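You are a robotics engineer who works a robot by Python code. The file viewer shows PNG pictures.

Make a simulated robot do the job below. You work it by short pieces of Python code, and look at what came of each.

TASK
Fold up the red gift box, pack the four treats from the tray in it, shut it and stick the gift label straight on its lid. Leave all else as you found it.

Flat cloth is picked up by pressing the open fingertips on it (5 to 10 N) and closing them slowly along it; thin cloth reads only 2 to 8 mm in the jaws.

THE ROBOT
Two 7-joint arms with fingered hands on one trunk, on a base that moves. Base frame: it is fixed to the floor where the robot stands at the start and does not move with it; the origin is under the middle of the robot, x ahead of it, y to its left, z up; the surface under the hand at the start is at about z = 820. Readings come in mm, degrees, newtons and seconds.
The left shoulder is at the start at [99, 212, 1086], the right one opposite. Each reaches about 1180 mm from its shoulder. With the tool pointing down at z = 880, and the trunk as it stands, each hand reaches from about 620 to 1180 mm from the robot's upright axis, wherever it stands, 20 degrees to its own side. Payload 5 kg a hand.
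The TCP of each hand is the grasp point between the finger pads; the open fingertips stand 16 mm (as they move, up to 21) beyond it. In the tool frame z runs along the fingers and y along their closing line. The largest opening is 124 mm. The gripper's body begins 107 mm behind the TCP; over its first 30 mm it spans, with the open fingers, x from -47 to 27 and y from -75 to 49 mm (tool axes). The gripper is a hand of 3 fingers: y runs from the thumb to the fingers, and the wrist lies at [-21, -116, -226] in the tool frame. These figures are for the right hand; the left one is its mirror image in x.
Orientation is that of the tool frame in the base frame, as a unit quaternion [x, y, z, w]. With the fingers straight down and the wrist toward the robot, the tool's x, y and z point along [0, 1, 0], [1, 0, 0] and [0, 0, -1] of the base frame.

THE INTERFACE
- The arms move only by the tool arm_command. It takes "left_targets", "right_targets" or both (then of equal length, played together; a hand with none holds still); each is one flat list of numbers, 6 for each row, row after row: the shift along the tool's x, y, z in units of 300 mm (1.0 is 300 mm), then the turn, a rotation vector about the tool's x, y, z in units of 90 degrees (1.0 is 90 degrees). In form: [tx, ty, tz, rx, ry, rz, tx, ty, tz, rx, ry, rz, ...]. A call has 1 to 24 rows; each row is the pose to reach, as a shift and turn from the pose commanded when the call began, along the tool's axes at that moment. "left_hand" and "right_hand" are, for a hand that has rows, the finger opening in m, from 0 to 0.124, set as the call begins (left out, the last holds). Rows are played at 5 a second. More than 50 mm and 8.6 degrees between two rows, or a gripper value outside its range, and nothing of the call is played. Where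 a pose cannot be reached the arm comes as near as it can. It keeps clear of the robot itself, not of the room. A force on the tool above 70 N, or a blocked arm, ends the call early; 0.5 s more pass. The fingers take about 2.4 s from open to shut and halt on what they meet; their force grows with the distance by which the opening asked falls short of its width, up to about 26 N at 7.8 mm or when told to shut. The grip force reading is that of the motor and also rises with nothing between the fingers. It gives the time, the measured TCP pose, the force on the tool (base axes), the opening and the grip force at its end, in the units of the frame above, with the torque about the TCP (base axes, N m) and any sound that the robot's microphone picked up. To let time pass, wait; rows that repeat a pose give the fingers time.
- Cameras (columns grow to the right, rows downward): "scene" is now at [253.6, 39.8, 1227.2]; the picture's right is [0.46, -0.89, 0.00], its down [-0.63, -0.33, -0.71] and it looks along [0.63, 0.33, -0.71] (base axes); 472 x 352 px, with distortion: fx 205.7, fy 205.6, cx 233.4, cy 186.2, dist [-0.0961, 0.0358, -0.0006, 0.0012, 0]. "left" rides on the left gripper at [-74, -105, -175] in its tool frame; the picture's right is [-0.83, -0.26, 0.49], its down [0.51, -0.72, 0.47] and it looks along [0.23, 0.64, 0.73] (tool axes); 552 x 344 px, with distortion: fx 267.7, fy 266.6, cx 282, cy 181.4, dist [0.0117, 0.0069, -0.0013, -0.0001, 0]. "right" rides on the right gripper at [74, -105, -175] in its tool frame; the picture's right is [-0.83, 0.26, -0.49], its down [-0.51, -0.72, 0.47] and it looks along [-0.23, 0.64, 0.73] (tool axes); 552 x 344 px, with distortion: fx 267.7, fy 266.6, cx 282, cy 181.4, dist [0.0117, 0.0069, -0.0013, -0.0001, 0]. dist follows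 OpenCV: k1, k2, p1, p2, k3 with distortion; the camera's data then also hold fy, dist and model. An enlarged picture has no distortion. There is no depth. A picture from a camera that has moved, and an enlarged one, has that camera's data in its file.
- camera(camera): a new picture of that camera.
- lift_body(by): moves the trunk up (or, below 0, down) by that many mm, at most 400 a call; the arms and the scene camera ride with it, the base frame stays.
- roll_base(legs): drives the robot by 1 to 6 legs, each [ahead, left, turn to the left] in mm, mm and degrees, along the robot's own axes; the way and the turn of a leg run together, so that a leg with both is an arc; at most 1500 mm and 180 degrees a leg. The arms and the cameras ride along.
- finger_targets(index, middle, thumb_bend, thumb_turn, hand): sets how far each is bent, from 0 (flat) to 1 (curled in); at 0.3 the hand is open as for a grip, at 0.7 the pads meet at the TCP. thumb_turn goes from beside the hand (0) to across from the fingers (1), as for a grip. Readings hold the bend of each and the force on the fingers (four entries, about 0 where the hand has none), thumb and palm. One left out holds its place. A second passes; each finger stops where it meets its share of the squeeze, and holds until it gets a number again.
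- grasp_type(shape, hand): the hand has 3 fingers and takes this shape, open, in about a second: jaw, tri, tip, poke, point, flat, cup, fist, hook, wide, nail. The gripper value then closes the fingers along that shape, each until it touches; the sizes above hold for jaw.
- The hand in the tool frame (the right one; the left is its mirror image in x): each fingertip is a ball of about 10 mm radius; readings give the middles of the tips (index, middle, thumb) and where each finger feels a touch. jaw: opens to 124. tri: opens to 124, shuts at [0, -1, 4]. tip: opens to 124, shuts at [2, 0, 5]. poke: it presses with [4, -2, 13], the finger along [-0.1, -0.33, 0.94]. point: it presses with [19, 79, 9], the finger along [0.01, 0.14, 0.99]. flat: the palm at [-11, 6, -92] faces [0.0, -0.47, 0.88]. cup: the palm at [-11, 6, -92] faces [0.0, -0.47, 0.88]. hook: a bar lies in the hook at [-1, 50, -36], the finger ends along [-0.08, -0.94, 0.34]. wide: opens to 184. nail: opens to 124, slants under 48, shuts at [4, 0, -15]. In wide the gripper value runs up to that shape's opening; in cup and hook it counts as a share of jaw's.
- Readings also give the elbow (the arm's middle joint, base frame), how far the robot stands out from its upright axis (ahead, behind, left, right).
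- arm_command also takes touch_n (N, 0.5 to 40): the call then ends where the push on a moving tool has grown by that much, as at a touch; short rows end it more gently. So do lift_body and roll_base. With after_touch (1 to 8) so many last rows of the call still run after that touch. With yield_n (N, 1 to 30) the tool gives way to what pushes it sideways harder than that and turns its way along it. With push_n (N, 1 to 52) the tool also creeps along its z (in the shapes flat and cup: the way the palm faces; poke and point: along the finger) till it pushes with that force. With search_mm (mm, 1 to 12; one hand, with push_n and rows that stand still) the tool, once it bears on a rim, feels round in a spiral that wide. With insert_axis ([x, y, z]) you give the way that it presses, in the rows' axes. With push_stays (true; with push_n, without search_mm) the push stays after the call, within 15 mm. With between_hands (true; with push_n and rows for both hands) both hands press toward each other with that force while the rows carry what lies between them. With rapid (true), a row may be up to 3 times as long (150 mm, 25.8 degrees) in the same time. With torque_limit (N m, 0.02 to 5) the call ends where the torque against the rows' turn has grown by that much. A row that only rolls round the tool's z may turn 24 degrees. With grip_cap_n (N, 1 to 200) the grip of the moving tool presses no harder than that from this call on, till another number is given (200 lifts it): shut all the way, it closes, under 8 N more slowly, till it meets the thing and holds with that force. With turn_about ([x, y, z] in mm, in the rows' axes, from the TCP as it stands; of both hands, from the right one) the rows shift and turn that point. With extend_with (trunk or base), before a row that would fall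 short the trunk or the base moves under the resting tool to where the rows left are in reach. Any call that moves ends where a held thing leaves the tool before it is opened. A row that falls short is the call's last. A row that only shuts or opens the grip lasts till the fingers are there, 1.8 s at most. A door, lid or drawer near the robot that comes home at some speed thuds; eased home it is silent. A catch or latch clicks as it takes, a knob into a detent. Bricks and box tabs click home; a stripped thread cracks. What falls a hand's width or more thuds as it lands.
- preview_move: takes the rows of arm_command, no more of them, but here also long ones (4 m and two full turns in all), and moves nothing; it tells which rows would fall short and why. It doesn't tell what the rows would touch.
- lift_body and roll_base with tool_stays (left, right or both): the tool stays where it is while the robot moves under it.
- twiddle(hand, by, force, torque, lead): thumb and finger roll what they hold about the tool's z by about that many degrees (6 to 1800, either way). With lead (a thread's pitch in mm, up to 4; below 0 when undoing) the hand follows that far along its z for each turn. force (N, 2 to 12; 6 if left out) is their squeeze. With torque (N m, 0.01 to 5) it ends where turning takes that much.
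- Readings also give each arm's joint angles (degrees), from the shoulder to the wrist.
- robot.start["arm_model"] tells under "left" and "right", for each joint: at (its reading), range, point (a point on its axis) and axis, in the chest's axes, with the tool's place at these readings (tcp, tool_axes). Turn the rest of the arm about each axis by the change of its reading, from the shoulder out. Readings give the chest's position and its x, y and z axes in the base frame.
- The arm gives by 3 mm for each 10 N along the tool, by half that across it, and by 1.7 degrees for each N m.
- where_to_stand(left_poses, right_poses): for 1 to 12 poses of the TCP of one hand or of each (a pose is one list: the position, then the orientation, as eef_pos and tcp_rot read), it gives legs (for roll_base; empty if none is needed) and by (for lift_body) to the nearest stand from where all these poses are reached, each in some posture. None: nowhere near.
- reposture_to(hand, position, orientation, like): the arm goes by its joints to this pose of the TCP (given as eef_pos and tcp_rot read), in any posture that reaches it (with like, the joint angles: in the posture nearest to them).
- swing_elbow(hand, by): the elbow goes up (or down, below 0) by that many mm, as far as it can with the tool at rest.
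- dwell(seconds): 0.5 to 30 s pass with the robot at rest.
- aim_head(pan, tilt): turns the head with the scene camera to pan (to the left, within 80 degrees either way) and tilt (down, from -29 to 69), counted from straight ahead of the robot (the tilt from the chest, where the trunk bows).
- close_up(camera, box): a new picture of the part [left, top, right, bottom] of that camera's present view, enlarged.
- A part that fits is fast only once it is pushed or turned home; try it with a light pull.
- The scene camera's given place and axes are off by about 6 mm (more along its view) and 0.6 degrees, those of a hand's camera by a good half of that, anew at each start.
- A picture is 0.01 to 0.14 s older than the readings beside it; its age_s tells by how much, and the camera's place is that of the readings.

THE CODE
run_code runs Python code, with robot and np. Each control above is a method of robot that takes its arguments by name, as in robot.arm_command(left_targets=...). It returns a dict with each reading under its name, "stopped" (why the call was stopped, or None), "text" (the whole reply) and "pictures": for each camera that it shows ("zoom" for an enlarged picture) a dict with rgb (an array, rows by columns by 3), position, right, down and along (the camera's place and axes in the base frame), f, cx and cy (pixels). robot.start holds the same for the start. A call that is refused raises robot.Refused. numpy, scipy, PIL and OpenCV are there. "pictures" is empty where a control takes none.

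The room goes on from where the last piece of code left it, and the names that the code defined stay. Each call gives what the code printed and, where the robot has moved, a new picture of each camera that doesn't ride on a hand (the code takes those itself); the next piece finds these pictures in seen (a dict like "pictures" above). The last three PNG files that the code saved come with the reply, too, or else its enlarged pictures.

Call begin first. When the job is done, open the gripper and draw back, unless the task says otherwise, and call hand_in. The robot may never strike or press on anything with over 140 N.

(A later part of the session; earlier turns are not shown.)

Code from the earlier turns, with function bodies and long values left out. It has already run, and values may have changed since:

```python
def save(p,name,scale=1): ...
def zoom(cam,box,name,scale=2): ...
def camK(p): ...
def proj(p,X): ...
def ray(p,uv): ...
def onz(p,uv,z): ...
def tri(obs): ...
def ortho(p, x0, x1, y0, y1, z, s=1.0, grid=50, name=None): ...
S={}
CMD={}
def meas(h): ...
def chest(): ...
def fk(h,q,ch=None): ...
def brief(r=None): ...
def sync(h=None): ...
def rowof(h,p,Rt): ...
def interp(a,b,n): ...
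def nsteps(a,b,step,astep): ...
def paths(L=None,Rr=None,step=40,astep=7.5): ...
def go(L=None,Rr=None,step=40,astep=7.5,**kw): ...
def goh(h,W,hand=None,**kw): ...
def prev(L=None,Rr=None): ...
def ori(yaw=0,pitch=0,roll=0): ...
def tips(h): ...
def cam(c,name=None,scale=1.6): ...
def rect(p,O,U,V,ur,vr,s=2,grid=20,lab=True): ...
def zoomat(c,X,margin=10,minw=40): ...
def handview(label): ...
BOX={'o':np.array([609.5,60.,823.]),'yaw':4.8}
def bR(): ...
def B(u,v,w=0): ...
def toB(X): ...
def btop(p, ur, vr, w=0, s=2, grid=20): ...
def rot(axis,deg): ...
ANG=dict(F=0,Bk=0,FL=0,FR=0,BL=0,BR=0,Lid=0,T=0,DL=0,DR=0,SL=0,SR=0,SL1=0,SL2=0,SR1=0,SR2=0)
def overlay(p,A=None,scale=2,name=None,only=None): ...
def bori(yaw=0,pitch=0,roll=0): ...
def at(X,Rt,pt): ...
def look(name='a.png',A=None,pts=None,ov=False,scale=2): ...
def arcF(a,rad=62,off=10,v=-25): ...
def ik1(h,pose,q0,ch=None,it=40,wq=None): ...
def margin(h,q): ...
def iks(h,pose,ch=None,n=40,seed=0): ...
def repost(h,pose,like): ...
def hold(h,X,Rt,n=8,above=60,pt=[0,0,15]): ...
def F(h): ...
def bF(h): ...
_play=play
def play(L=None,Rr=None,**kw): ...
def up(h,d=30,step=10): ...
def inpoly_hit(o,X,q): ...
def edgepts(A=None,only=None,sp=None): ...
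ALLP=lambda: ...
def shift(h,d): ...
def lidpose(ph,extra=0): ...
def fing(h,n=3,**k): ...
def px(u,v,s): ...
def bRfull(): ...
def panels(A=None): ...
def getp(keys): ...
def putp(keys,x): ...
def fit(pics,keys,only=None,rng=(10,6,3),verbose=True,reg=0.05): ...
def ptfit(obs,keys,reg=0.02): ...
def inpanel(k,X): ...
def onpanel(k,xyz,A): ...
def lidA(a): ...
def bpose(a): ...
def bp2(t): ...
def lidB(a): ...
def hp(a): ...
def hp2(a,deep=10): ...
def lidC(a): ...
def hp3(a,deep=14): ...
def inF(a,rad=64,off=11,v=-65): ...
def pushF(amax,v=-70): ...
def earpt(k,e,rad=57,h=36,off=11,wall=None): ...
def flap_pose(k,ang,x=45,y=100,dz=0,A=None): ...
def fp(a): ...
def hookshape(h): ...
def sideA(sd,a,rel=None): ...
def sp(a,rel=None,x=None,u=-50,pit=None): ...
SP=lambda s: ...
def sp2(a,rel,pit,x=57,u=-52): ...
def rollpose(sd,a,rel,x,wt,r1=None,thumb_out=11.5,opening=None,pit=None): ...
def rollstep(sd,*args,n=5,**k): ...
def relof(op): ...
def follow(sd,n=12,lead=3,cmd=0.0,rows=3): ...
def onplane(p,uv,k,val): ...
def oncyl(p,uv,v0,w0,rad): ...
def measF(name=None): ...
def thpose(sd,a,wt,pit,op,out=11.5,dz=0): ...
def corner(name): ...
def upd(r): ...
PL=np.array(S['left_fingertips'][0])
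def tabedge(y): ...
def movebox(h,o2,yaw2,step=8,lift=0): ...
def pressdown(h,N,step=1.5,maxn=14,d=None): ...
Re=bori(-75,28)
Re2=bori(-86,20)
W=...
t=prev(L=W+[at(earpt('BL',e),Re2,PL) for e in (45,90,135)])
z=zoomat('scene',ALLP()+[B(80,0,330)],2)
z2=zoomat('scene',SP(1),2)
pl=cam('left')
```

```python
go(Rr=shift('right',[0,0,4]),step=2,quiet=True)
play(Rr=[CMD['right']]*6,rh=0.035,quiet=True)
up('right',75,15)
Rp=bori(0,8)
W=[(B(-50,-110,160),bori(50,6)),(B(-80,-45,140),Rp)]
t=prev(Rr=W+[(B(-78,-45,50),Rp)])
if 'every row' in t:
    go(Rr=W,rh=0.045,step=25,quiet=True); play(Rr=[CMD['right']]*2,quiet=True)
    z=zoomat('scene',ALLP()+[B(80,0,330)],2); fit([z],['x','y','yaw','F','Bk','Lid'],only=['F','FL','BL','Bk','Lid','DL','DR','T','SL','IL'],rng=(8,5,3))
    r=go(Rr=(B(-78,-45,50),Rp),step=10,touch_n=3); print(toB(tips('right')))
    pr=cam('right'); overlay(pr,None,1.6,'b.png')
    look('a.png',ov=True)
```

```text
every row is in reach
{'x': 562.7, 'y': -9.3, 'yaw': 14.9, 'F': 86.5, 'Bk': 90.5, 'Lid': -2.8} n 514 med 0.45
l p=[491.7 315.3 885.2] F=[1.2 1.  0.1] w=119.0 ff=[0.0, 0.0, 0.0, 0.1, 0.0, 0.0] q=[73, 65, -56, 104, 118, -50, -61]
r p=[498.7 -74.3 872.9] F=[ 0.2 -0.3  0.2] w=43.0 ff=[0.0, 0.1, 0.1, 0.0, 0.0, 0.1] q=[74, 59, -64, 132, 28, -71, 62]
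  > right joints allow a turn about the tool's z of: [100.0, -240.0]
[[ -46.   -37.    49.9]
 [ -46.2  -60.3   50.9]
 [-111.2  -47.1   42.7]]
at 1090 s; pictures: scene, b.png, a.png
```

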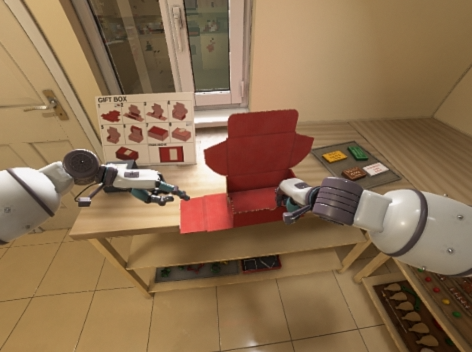

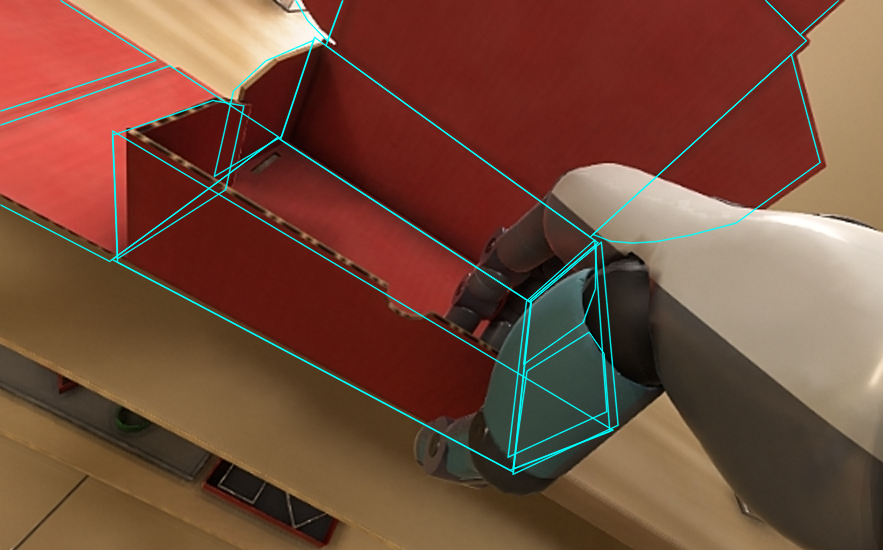

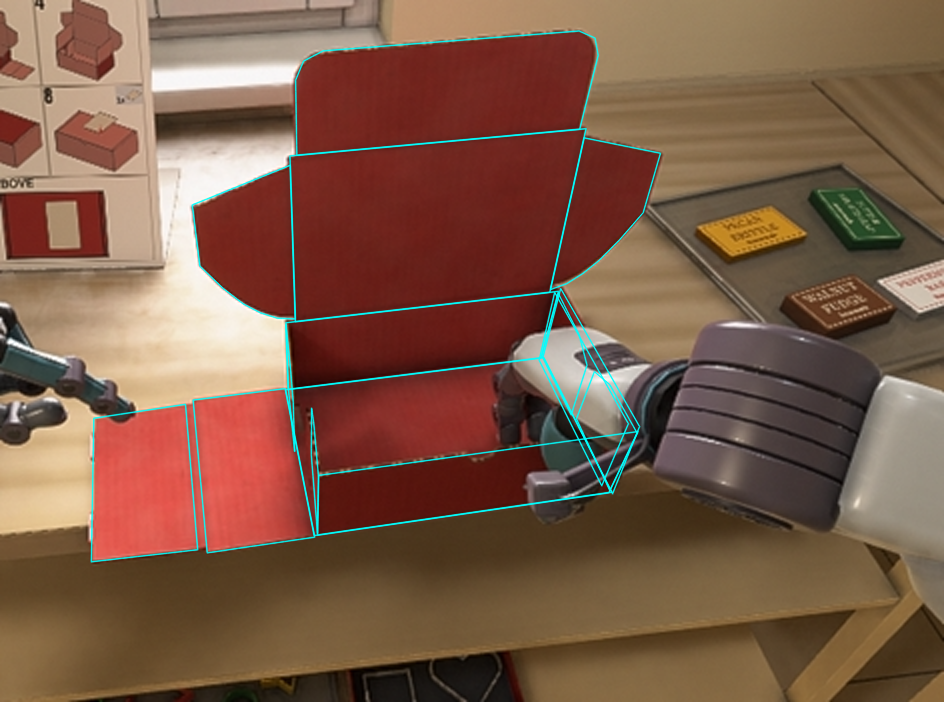

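```python
import copy
def tryfit(pics,keys,only=None,rng=(10,6,3),name=None,scale=1.6):
    b=copy.deepcopy(BOX); a=dict(ANG)
    fit(pics,keys,only=only,rng=rng)
    if name: overlay(pics[0],None,scale,name)
    b2=copy.deepcopy(BOX); a2=dict(ANG)
    BOX.update(b); ANG.update(a); print('  offset in box frame',toB(b2['o']).round(1)); return b2,a2
b2,a2=tryfit([pr],['x','y','yaw','F','Bk','FL','BL','Lid'],only=['F','FL','BL','Bk','SL','Lid','DR'],name='b.png')
go(Rr=(B(-75,-45,50),Rp),step=3,quiet=True)
r=play(Rr=[CMD['right']]*10,rh=0.0,grip_cap_n=24); print(toB(tips('right')))
z=zoomat('scene',ALLP()+[B(80,0,330)],2); fit([z],['x','y','yaw','F','Bk','Lid'],only=['F','FL','BL','Bk','Lid','DL','DR','T','SL','IL'],rng=(8,5,3)); overlay(z,None,2,'a.png');
```

```text
{'x': 565.4, 'y': -10.7, 'yaw': 14.0, 'F': 87.4, 'Bk': 89.8, 'FL': 95.4, 'BL': 87.4, 'Lid': -0.6} n 225 med 0.36
  offset in box frame [ 2.3 -2.   0. ]
l p=[491.7 315.3 885.2] F=[-0.9  0.4 -0.2] w=119.0 ff=[0.0, 0.0, 0.0, 0.0, 0.1, 0.0] q=[73, 65, -56, 104, 118, -50, -61]
r p=[502.1 -73.6 872. ] F=[ 0.1 -1.1 -0.2] w=0.9 ff=[14.8, 8.2, 0.0, 0.0, 23.0, 0.1] q=[74, 58, -64, 131, 28, -70, 61]
  > right joints allow a turn about the tool's z of: [100.0, -240.0]
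[[-66.5 -36.3  47. ]
 [-65.5 -62.3  46.9]
 [-83.4 -45.6  46.4]]
{'x': 567.3, 'y': -7.2, 'yaw': 15.4, 'F': 85.1, 'Bk': 90.1, 'Lid': -2.6} n 507 med 0.4
at 1094 s; pictures: scene, b.png, a.png
```

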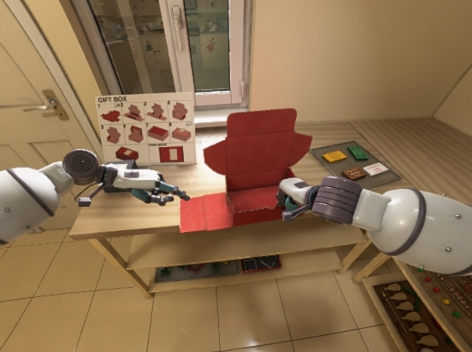

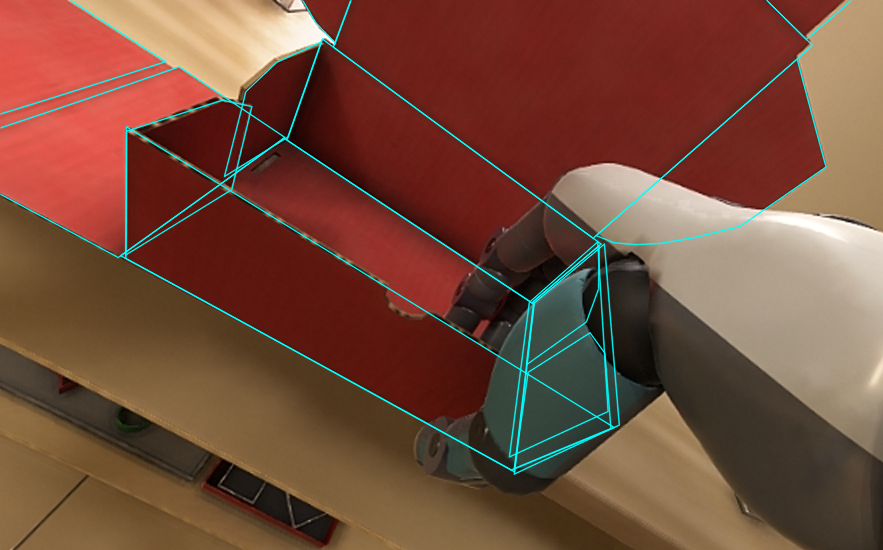

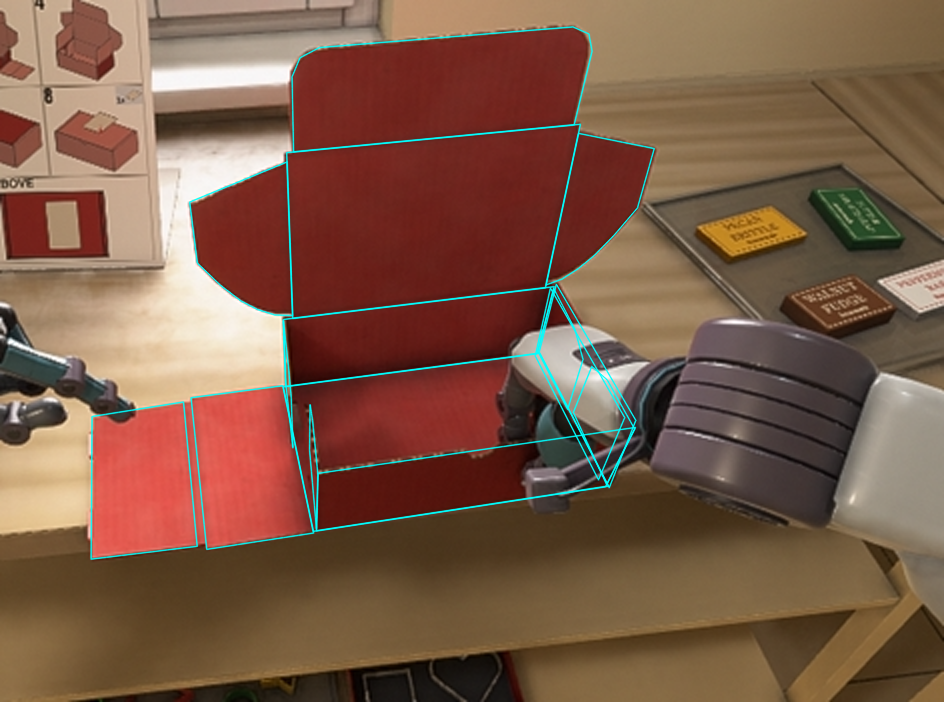

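```python
Rp=bori(0,2.5)
tp=CMD['right'][0]+CMD['right'][1].apply([-3.5,0,4.5])
r=play(Rr=interp(CMD['right'],at(tp+bR().apply([-3,0,-0.5]),Rp,[-3.5,0,4.5]),6))
go(L=[(B(-40,300,150),bori(-85,20))],step=25,quiet=True)
THL=hookshape('left'); print(THL)
z=zoomat('scene',ALLP()+[B(80,0,330)],2); fit([z],['x','y','yaw','F','Bk','Lid'],only=['F','FL','BL','Bk','Lid','DL','DR','T','SL','IL'],rng=(8,5,3)); overlay(z,None,2,'a.png')
for u in(-73,-54,-42): print(u,B(u,279),tabedge(B(u,279)[1]))
pl=cam('left'); overlay(pl,None,1.6,'b.png'); pr=cam('right'); tryfit([pr],['x','y','yaw','F','Bk','FL','BL','Lid'],only=['F','FL','BL','Bk','SL','Lid','DR'],name='c.png');
```

```text
l p=[491.6 315.3 885.3] F=[0.  0.1 0.2] w=119.0 ff=[0.0, 0.0, 0.0, 0.0, 0.0, 0.1] q=[73, 65, -56, 104, 118, -50, -61]
r p=[499.1 -74.7 872. ] F=[0.  0.7 0.1] w=1.0 ff=[15.0, 8.2, 0.0, 0.0, 22.9, 0.0] q=[76, 57, -64, 129, 34, -74, 59]
  > right joints allow a turn about the tool's z of: [100.0, -230.0]
[[-15.4, 118.8, -29.8], [14.8, 130.7, -25.0], [-4.1, -26.2, -15.9]] [0.0, 0.0, 0.5, 1.0] [0.1, 0.1, 0.0, 0.0, 0.0, 0.0]
[ -4.1 -26.2 -15.9]
{'x': 562.4, 'y': -8.9, 'yaw': 15.3, 'F': 86.7, 'Bk': 89.8, 'Lid': -1.9} n 520 med 0.4
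-73 [418.5 241.1 822. ] 450.38127895927585
-54 [436.9 246.1 822. ] 449.4647285321747
-42 [448.5 249.3 822. ] 448.8858545782161
{'x': 565.3, 'y': -11.8, 'yaw': 14.5, 'F': 87.9, 'Bk': 91.5, 'FL': 94.9, 'BL': 86.3, 'Lid': -6.1} n 259 med 0.44
  offset in box frame [ 2.  -3.6  0. ]
at 1110 s; pictures: scene, a.png, b.png, c.png
```

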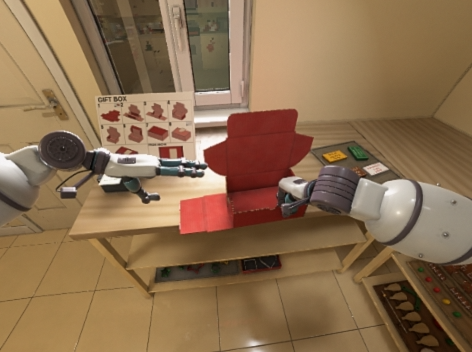

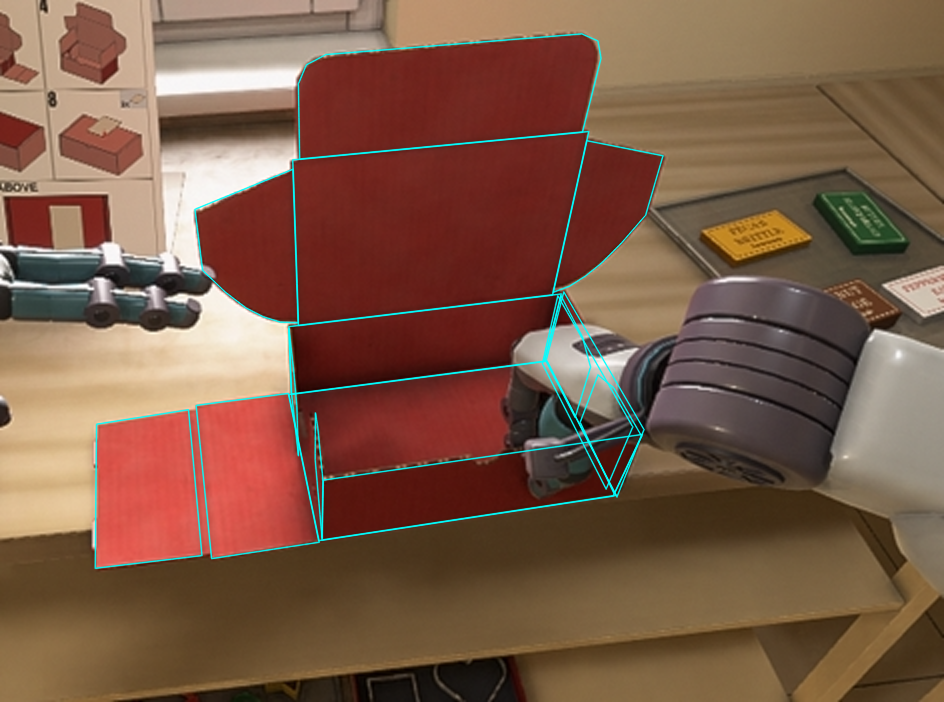

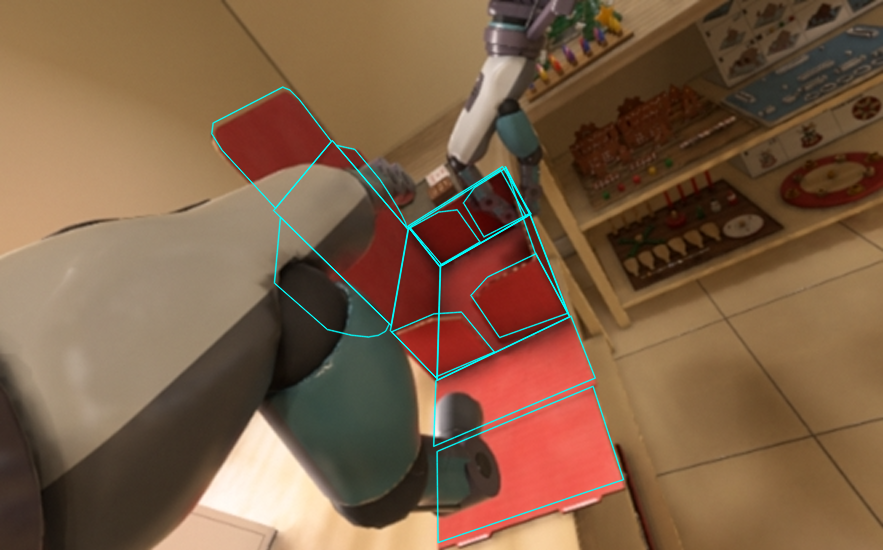

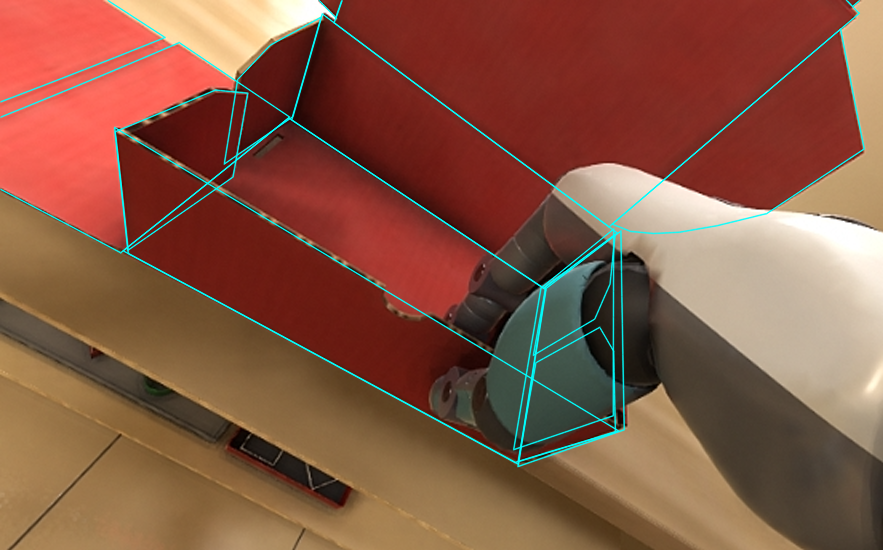

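```python
Rs=bori(-88,24)
W=[at(B(-57,324,60),Rs,THL),at(B(-57,322,-16),Rs,THL),at(B(-57,279,-16),Rs,THL)]
t=prev(L=W)
if 'every row' in t:
    r=go(L=W[:2],step=12,touch_n=3,quiet=True)
    if not r['stopped']: r=go(L=W[2],step=6,touch_n=3)
    print(toB(tips('left')))
p=cam('left'); overlay(p,None,1.6,'a.png')
z=zoomat('scene',ALLP()+[B(80,0,330)],2); overlay(z,None,2,'b.png');
```

```text
every row is in reach
l p=[447.7 218.6 802.3] F=[0.1 0.6 0.7] w=131.1 ff=[0.0, 0.1, 0.0, 0.1, 0.1, 0.0] q=[65, 60, -60, 109, 114, -38, -63]
r p=[499.2 -74.8 871.9] F=[0.3 1.  0.3] w=0.4 ff=[14.4, 7.3, 0.1, 0.0, 22.0, 0.0] q=[76, 57, -64, 129, 34, -74, 59]
  > left joints allow a turn about the tool's z of: [160.0, -20.0]
[[-62.6 152.6  55.7]
 [-32.  140.9  56.1]
 [-55.9 279.9 -15.8]]
at 1119 s; pictures: scene, a.png, b.png
```

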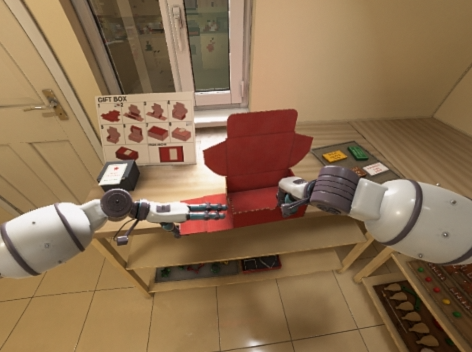

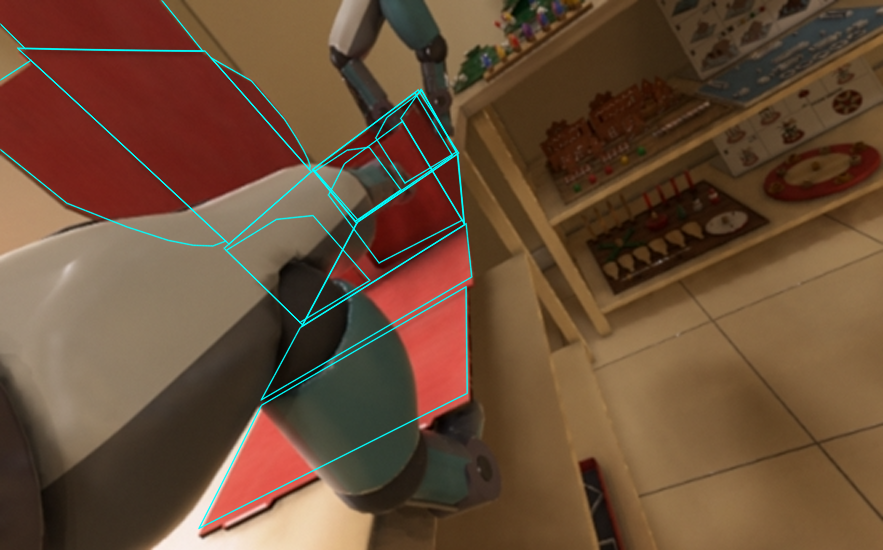

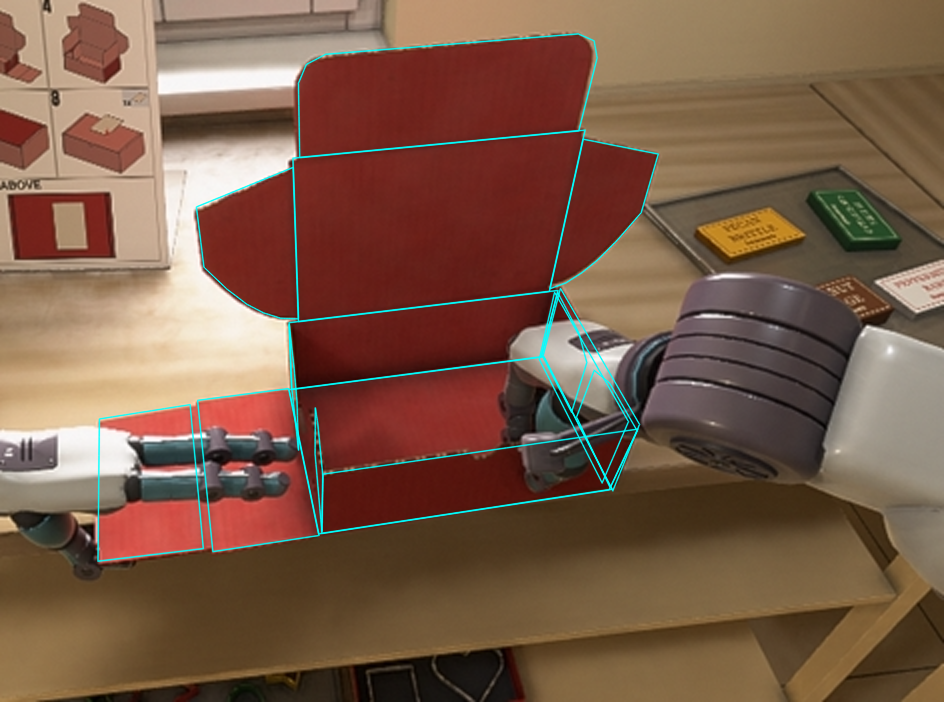

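```python
def spL(a,rel=None,x=None,u=-52,pit=None,yaw=-88):
    A=sideA('L',a,rel); x=65-min(a,60)/60*8 if x is None else x
    pit=31-max(0,min(a-30,60))*0.3 if pit is None else pit
    return at(onpanel('SL2',[x,-u,-13],A),bori(yaw,pit),THL)
t=prev(L=[spL(a) for a in (4,18,40,60,82)])
if 'every row' in t:
    go(L=at(B(-56,279,-14),bori(-88,30),THL),quiet=True); print(S['left_joint angles'])
    for a in(4,10,18,28,40,52):
        r=_play(interp(CMD['left'],spL(a,u=-56 if a<8 else -50),5),None,quiet=True)
        print(a,toB(tips('left')[2]),bF('left'),S['left_finger forces'],bF('right'),np.round(S['left_joint angles']))
        if r['stopped'] or S['left_finger forces'][4]<0.2: break
    ANG.update(sideA('L',a))
z=zoomat('scene',SP(1)+[B(80,0,250)],2); overlay(z,None,2,'a.png')
p=cam('right'); overlay(p,None,1.6,'c.png');
```

```text
every row is in reach
[59.9, 59.7, -54.8, 107.7, 123.2, -37.9, -73.2]
4 [-54.4 276.7  -0.9] [-0.1 -0.9 -0.6] [0.0, 0.0, 0.0, 0.0, 0.4, 0.1] [-0.6  0.1  0.2] [ 60.  60. -54. 108. 124. -38. -72.]
10 [-50.3 274.2  19.4] [-0.4  0.  -1.7] [0.1, 0.0, 0.0, 0.0, 0.6, 0.1] [-0.2  0.4  1.5] [ 62.  60. -55. 109. 124. -38. -70.]
18 [-49.8 267.3  47.1] [-0.8  0.3 -0.1] [0.0, 0.0, 0.1, 0.0, 0.9, 0.0] [-0.  -0.4  3.1] [ 64.  61. -55. 111. 122. -38. -66.]
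28 [-49.2 254.2  76.7] [-0.9 -0.1 -0.4] [0.0, 0.0, 0.0, 0.1, 0.8, 0.1] [ 0.2 -0.6  1.9] [ 68.  61. -56. 113. 120. -38. -61.]
40 [-46.8 230.4 104.1] [ 0.2  0.  -1.2] [0.1, 0.0, 0.0, 0.0, 0.9, 0.1] [-0.4 -1.2  2.3] [ 75.  59. -59. 115. 112. -38. -50.]
52 [-48.1 204.1 122.5] [0.1 0.5 0. ] [0.0, 0.0, 0.0, 0.0, 0.8, 0.1] [ 0.3 -1.6  2. ] [ 80.  57. -62. 116. 104. -40. -39.]
at 1128 s; pictures: scene, a.png, c.png
```

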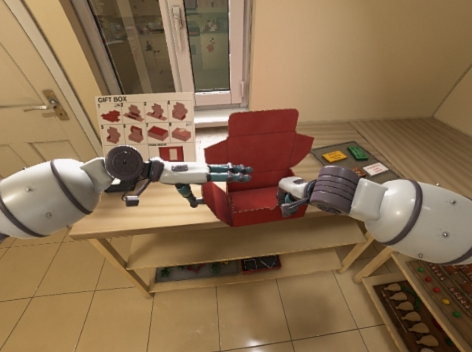

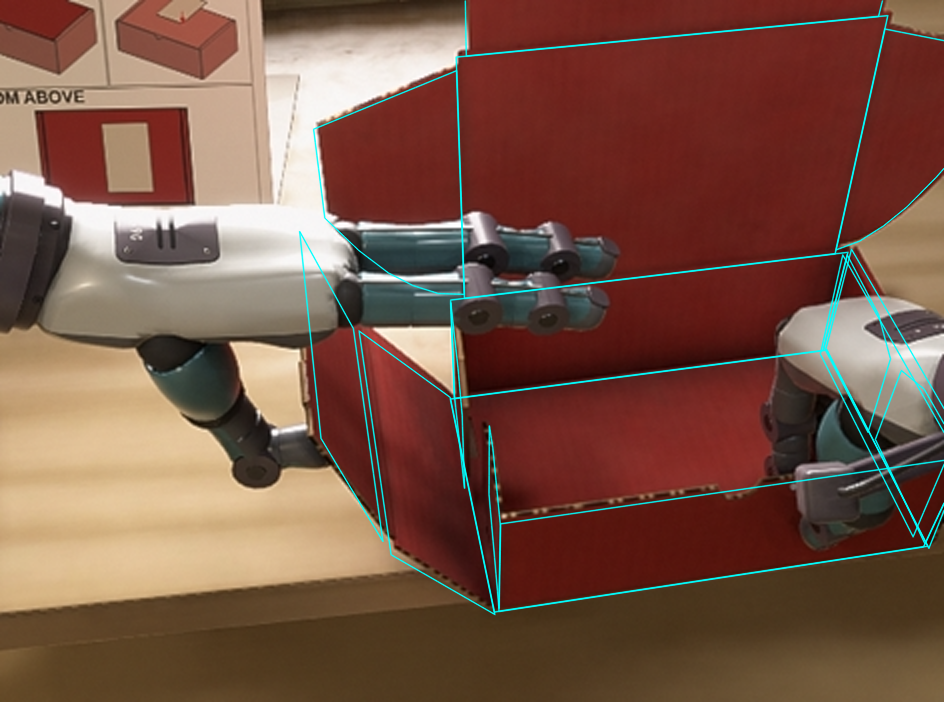

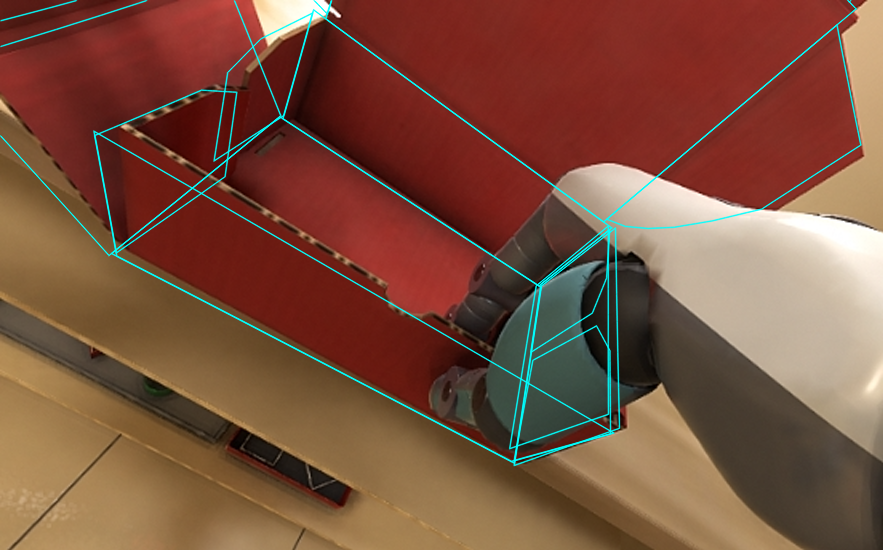

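```python
def sp2L(a,rel,pit,x=57,u=-25):
    return at(onpanel('SL2',[x,-u,-13],sideA('L',a,rel)),bori(-90,pit),THL)
for a,rel,pit,u in((62,19,23,-45),(72,19,22,-38),(82,19,22,-30),(90,20,21,-25),(91,35,20,-22),(91,50,19,-20),(91,62,18,-20)):
    r=_play(interp(CMD['left'],sp2L(a,rel,pit,u=u),5),None,quiet=True)
    print(a,rel,toB(tips('left')[2]),bF('left'),S['left_finger forces'],bF('right'))
    if r['stopped'] or S['left_finger forces'][4]<0.2 or max(S['left_finger forces'])>7: break
ANG.update(sideA('L',a,rel))
z=zoomat('scene',SP(1)+[B(80,-80,250)],2); overlay(z,None,2,'a.png')
p=cam('right'); overlay(p,None,1.6,'c.png');
```

```text
62 19 [-42.2 185.7 133.3] [-0.9 -0.3 -0.4] [0.0, 0.0, 0.0, 0.0, 0.9, 0.0] [-0.1 -0.7  0.9]
72 19 [-35.6 161.9 141.5] [-0.5  1.4 -0.1] [0.0, 0.0, 0.1, 0.0, 0.9, 0.0] [ 0.2 -0.1  0.7]
82 19 [-29.4 136.  147.1] [ 0.3  0.7 -0.1] [0.0, 0.0, 0.0, 0.1, 0.8, 0.0] [ 0.4 -0.5  0.8]
90 20 [-21.7 113.1 146. ] [-0.5  1.6 -0.7] [0.1, 0.1, 0.0, 0.0, 1.5, 0.0] [-0.4 -2.   0.3]
91 35 [-19.7  97.  141.9] [0.3 2.2 0.5] [0.1, 0.0, 0.0, 0.0, 1.7, 0.0] [ 0.3 -1.6  0.1]
91 50 [-17.8  82.4 134.8] [0.3 1.8 0.2] [0.0, 0.0, 0.1, 0.1, 2.2, 0.0] [-0.1 -2.5  0.6]
91 62 [-17.3  71.6 129.5] [0.7 0.5 1.2] [0.0, 0.0, 0.0, 0.0, 2.0, 0.1] [-0.1 -1.  -0.4]
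at 1137 s; pictures: scene, a.png, c.png
```

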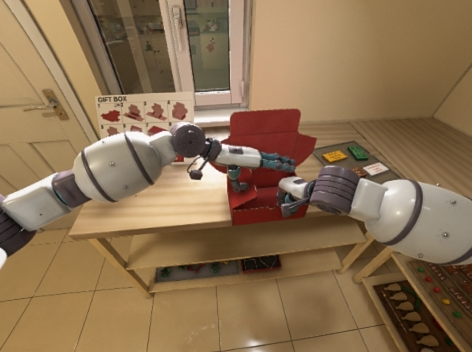

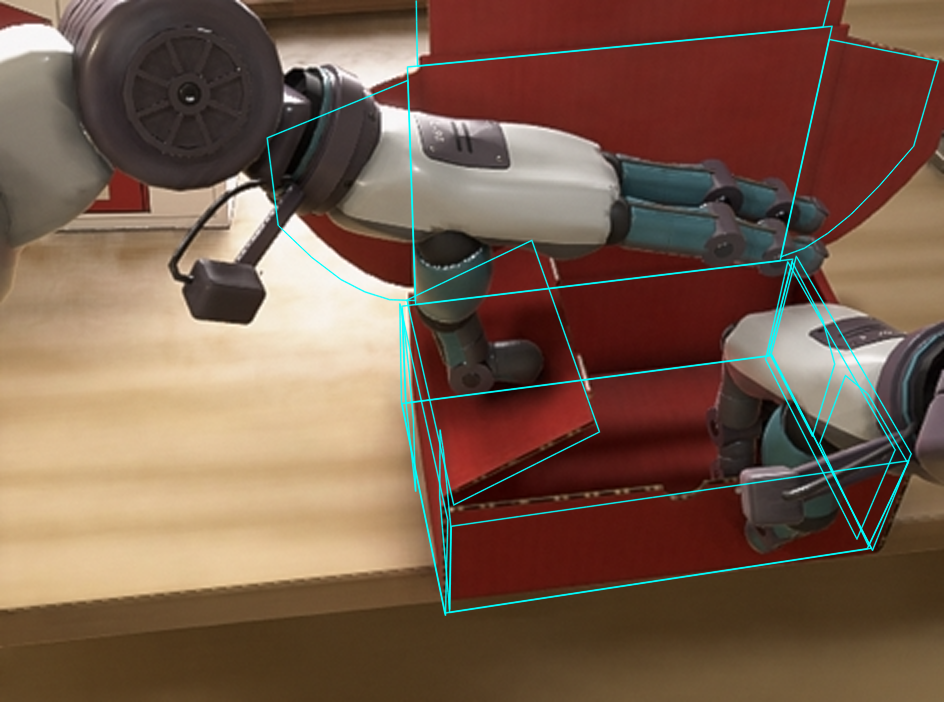

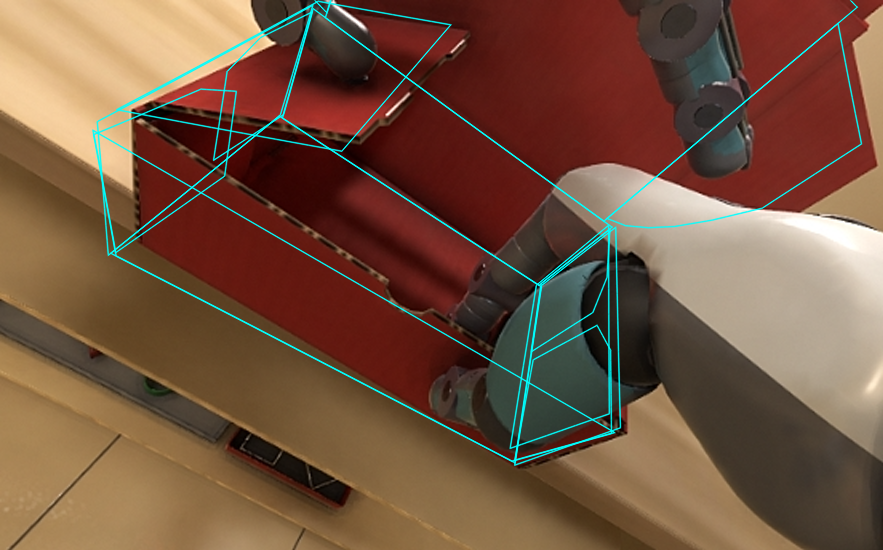

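```python
upd(robot.dwell(seconds=6))
go(L=[sp2L(91,45,18),sp2L(88,25,20),sp2L(76,18,21),sp2L(62,10,23),sp2L(50,5,24,x=52)],step=8,quiet=True); print(S['left_finger forces'])
go(L=[shift('left',[0,45,15]),shift('left',[-10,90,85])],step=15,quiet=True)
ANG.update(sideA('L',69,39))
NS=['F','Bk','Lid','DL','DR','T']
z=zoomat('scene',ALLP()+[B(80,0,330)],2); fit([z],['x','y','yaw','F','Bk','Lid'],only=NS,rng=(8,5,3))
movebox('right',(600,-10),8,lift=0.3)
z=zoomat('scene',ALLP()+[B(80,0,330)],2); fit([z],['x','y','yaw','F','Bk','Lid'],only=NS,rng=(10,5,3))
z2=zoomat('scene',SP(1),2); p=cam('right'); fit([z2,p],['SL','SL2'],only=['SL','IL'],rng=(14,10,6,3)); overlay(z,None,2,'a.png'); overlay(p,None,1.6,'b.png');
print(toB(tips('left')),B(-78.5,122),tabedge(B(-78.5,122)[1]),B(-78.5,-122),tabedge(B(-78.5,-122)[1]))
```

```text
[0.0, 0.0, 0.0, 0.0, 0.0, 0.0]
{'x': 565.2, 'y': -11.3, 'yaw': 13.1, 'F': 87.1, 'Bk': 89.2, 'Lid': -1.7} n 272 med 0.18
every row is in reach
l p=[ 460.   251.9 1007.2] F=[-0.1 -0.3 -0.4] w=130.8 ff=[0.0, 0.0, 0.0, 0.0, 0.0, 0.1] q=[81, 66, -55, 115, 121, -50, -51]
r p=[528.9 -68.3 871.5] F=[0.6 0.6 0.7] w=0.3 ff=[14.2, 8.3, 0.0, 0.0, 22.3, 0.1] q=[78, 54, -64, 126, 33, -77, 62]
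  > right joints allow a turn about the tool's z of: [100.0, -230.0]
{'x': 595.9, 'y': -7.5, 'yaw': 10.8, 'F': 88.2, 'Bk': 89.2, 'Lid': -2.5} n 282 med 0.38
{'SL': 66.8, 'SL2': 15.1} n 126 med 0.5
[[-92.3 182.8 260.5]
 [-61.2 172.4 260.8]
 [-89.7 309.5 188.8]] [495.9  97.6 822. ] 476.6892737589301 [ 541.8 -142.   822. ] 520.625228926938
at 1152 s; pictures: scene, a.png, b.png
```

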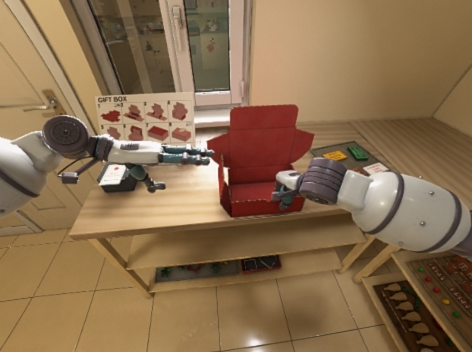

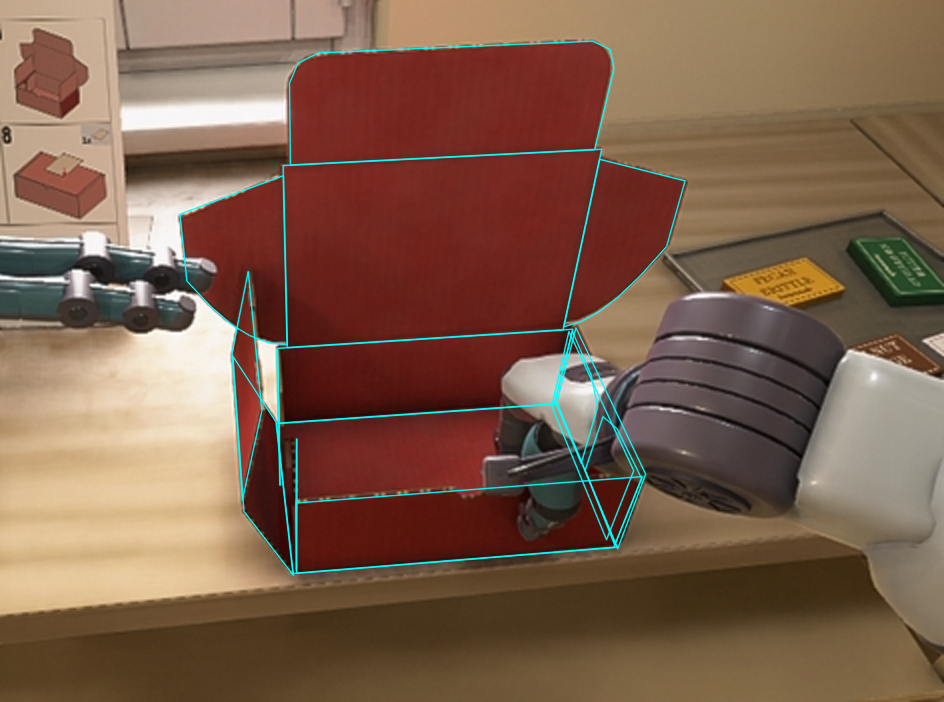

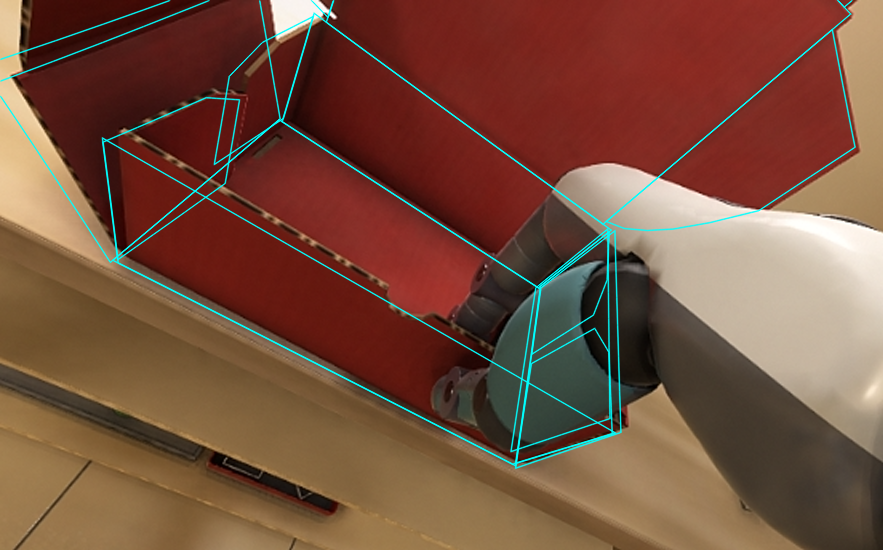

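```python
pressdown('right',6.5)
_play(None,interp(CMD['right'],(shift('right',[2.5,0,0])[0],bori(0,0.5)),5),quiet=True); upd(robot.dwell(seconds=0.5)); print(bF('right'),S['right_mean force'],toB(tips('right')))
go(L=(B(0,245,185),bori(-90,28)),step=25,quiet=True)
upd(robot.grasp_type(shape='jaw',hand='left')); play(L=[CMD['left']]*8,lh=0.066,grip_cap_n=200,quiet=True); print(S['left_fingertips'])
z=zoomat('scene',ALLP()+[B(80,0,330)],2); fit([z],['x','y','yaw','F','Bk','Lid'],only=NS,rng=(10,5,3)); overlay(z,None,2,'a.png')
pr=cam('right'); tryfit([pr],['x','y','yaw','F','Bk','FL','BL','Lid','SL'],only=['F','FL','BL','Bk','SL','Lid','DR'],name='c.png');
pl=cam('left'); tryfit([pl],['x','y','yaw','SL','SL2'],only=['F','Bk','SL','IL','Lid','DL','T'],name='b.png');
```

```text
right press [ 0.5 -0.8  7. ] [[-68.0, -38.0, 46.0], [-67.0, -61.0, 46.0], [-85.0, -47.0, 47.0]]
[-0.2 -0.7  9.2] [-0.35, -1.17, 8.66] [[-67.6 -37.5  45.4]
 [-66.9 -60.5  44.8]
 [-84.8 -46.3  46.4]]
[[-9.2, 42.8, 4.4], [14.5, 43.3, 5.9], [0.3, -44.3, 4.8]]
{'x': 595.8, 'y': -7.3, 'yaw': 10.8, 'F': 90.9, 'Bk': 88.7, 'Lid': -1.7} n 306 med 0.43
{'x': 597.5, 'y': -9.9, 'yaw': 10.0, 'F': 91.3, 'Bk': 89.3, 'FL': 94.7, 'BL': 89.1, 'Lid': -3.7, 'SL': 68.6} n 265 med 0.36
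  offset in box frame [ 1.2 -2.9  0. ]
{'x': 596.8, 'y': 2.2, 'yaw': 11.0, 'SL': 66.3, 'SL2': 18.5} n 190 med 0.34
  offset in box frame [2.8 9.2 0. ]
at 1163 s; pictures: scene, a.png, c.png, b.png
```

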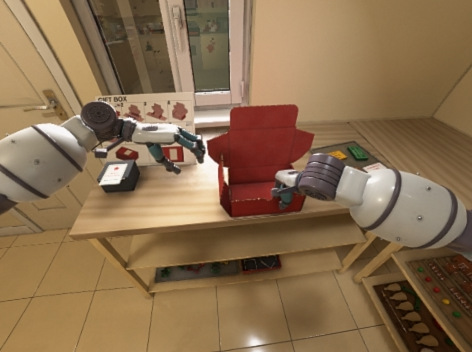

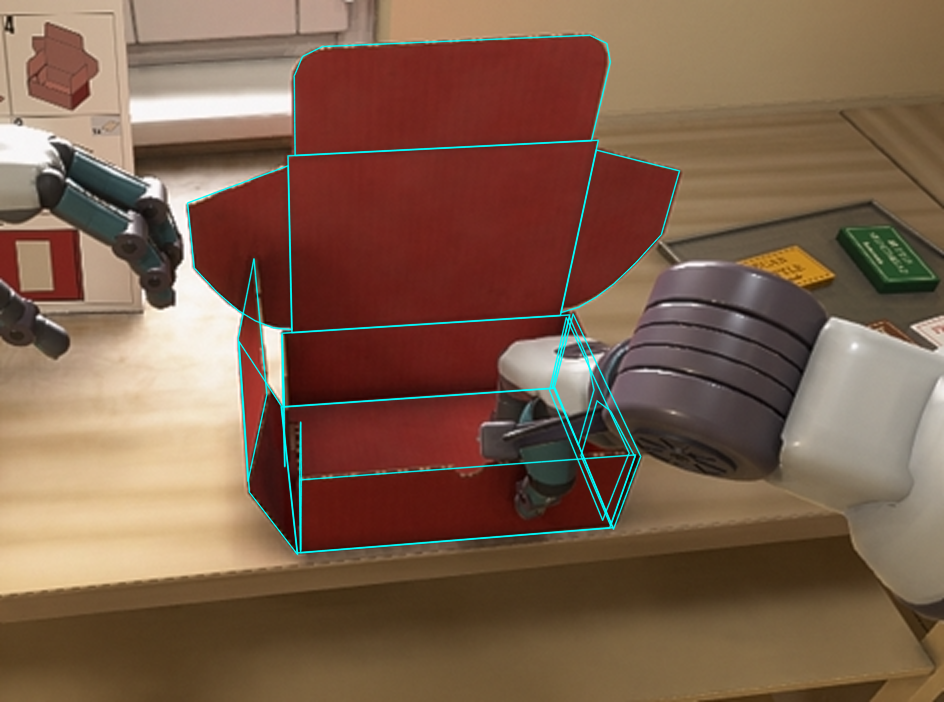

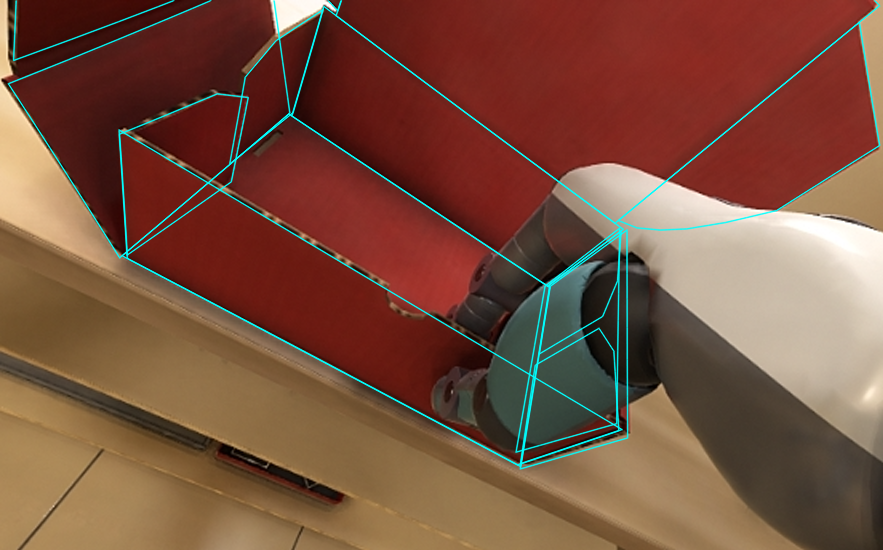

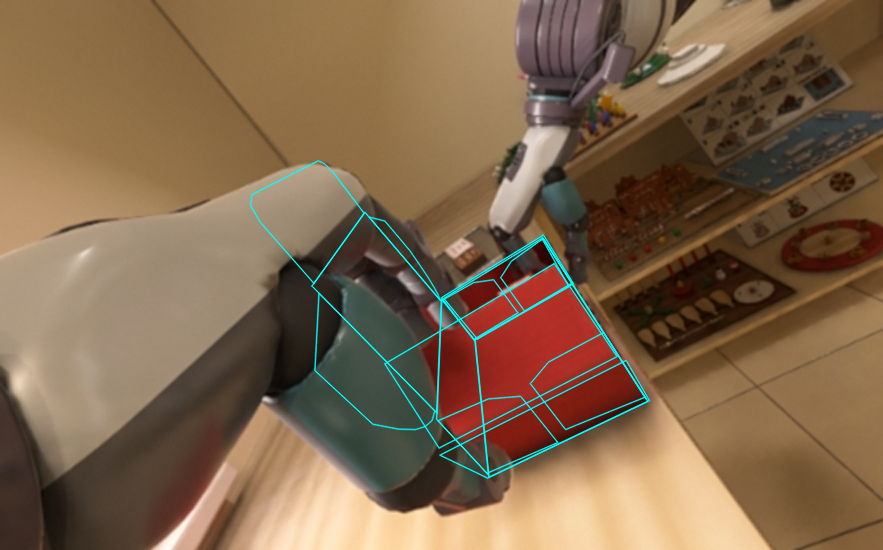

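```python
W=[rollpose('L',60,30,52,0,opening=66,pit=30)[0]]+[rollpose('L',a,rel,52,0,opening=66,pit=30)[0] for a,rel in((69,39),(80,48),(89,56),(90,68),(90,80))]
t=prev(L=W+[rollpose('L',90,120,52,47)[0],thpose('L',90,42,2,10)])
if 'every row' in t:
    r=go(L=W[0],step=12,touch_n=3,quiet=True)
    r=go(L=W[1:],step=6,quiet=True); print(bF('left'),S['left_finger forces'],toB(tips('left')))
    rollstep('L',90,90,52,50,thumb_out=13); rollstep('L',90,105,52,49,thumb_out=13); rollstep('L',90,120,52,47,thumb_out=13)
z=zoomat('scene',SP(1),2); overlay(z,None,2,'a.png')
p=zoomat('right',[B(-85,135,0),B(85,135,0),B(-85,135,100),B(80,50,100),B(0,50,0)],4); save(p,'b.png',1.7)
p=cam('left'); overlay(p,None,1.6,'c.png');
```

```text
every row is in reach
[-0.8  1.8  0.8] [0.1, 2.0, 0.0, 0.1, 0.0, 0.0] [[-12.3  69.5 109.1]
 [ 12.4  70.8 110. ]
 [ -3.6 144.9  65.2]]
(90, 90, 52, 50) op 65 65.8 F [-1.1  0.7  2.1] [0.0, 2.0, 0.0, 0.0, 0.1, 0.1] tips [[-13.0, 67.0, 99.0], [-5.0, 138.0, 50.0]]
(90, 105, 52, 49) op 60 55.5 F [-0.4  0.4  2.9] [1.0, 1.1, 0.0, 0.0, 0.5, 0.1] tips [[-14.0, 69.0, 83.0], [-6.0, 135.0, 52.0]]
(90, 120, 52, 47) op 53 50.0 F [-0.3  0.3  2. ] [0.6, 0.7, 0.0, 0.0, 0.2, 0.0] tips [[-14.0, 69.0, 70.0], [-5.0, 134.0, 49.0]]
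at 1175 s; pictures: scene, a.png, b.png, c.png
```

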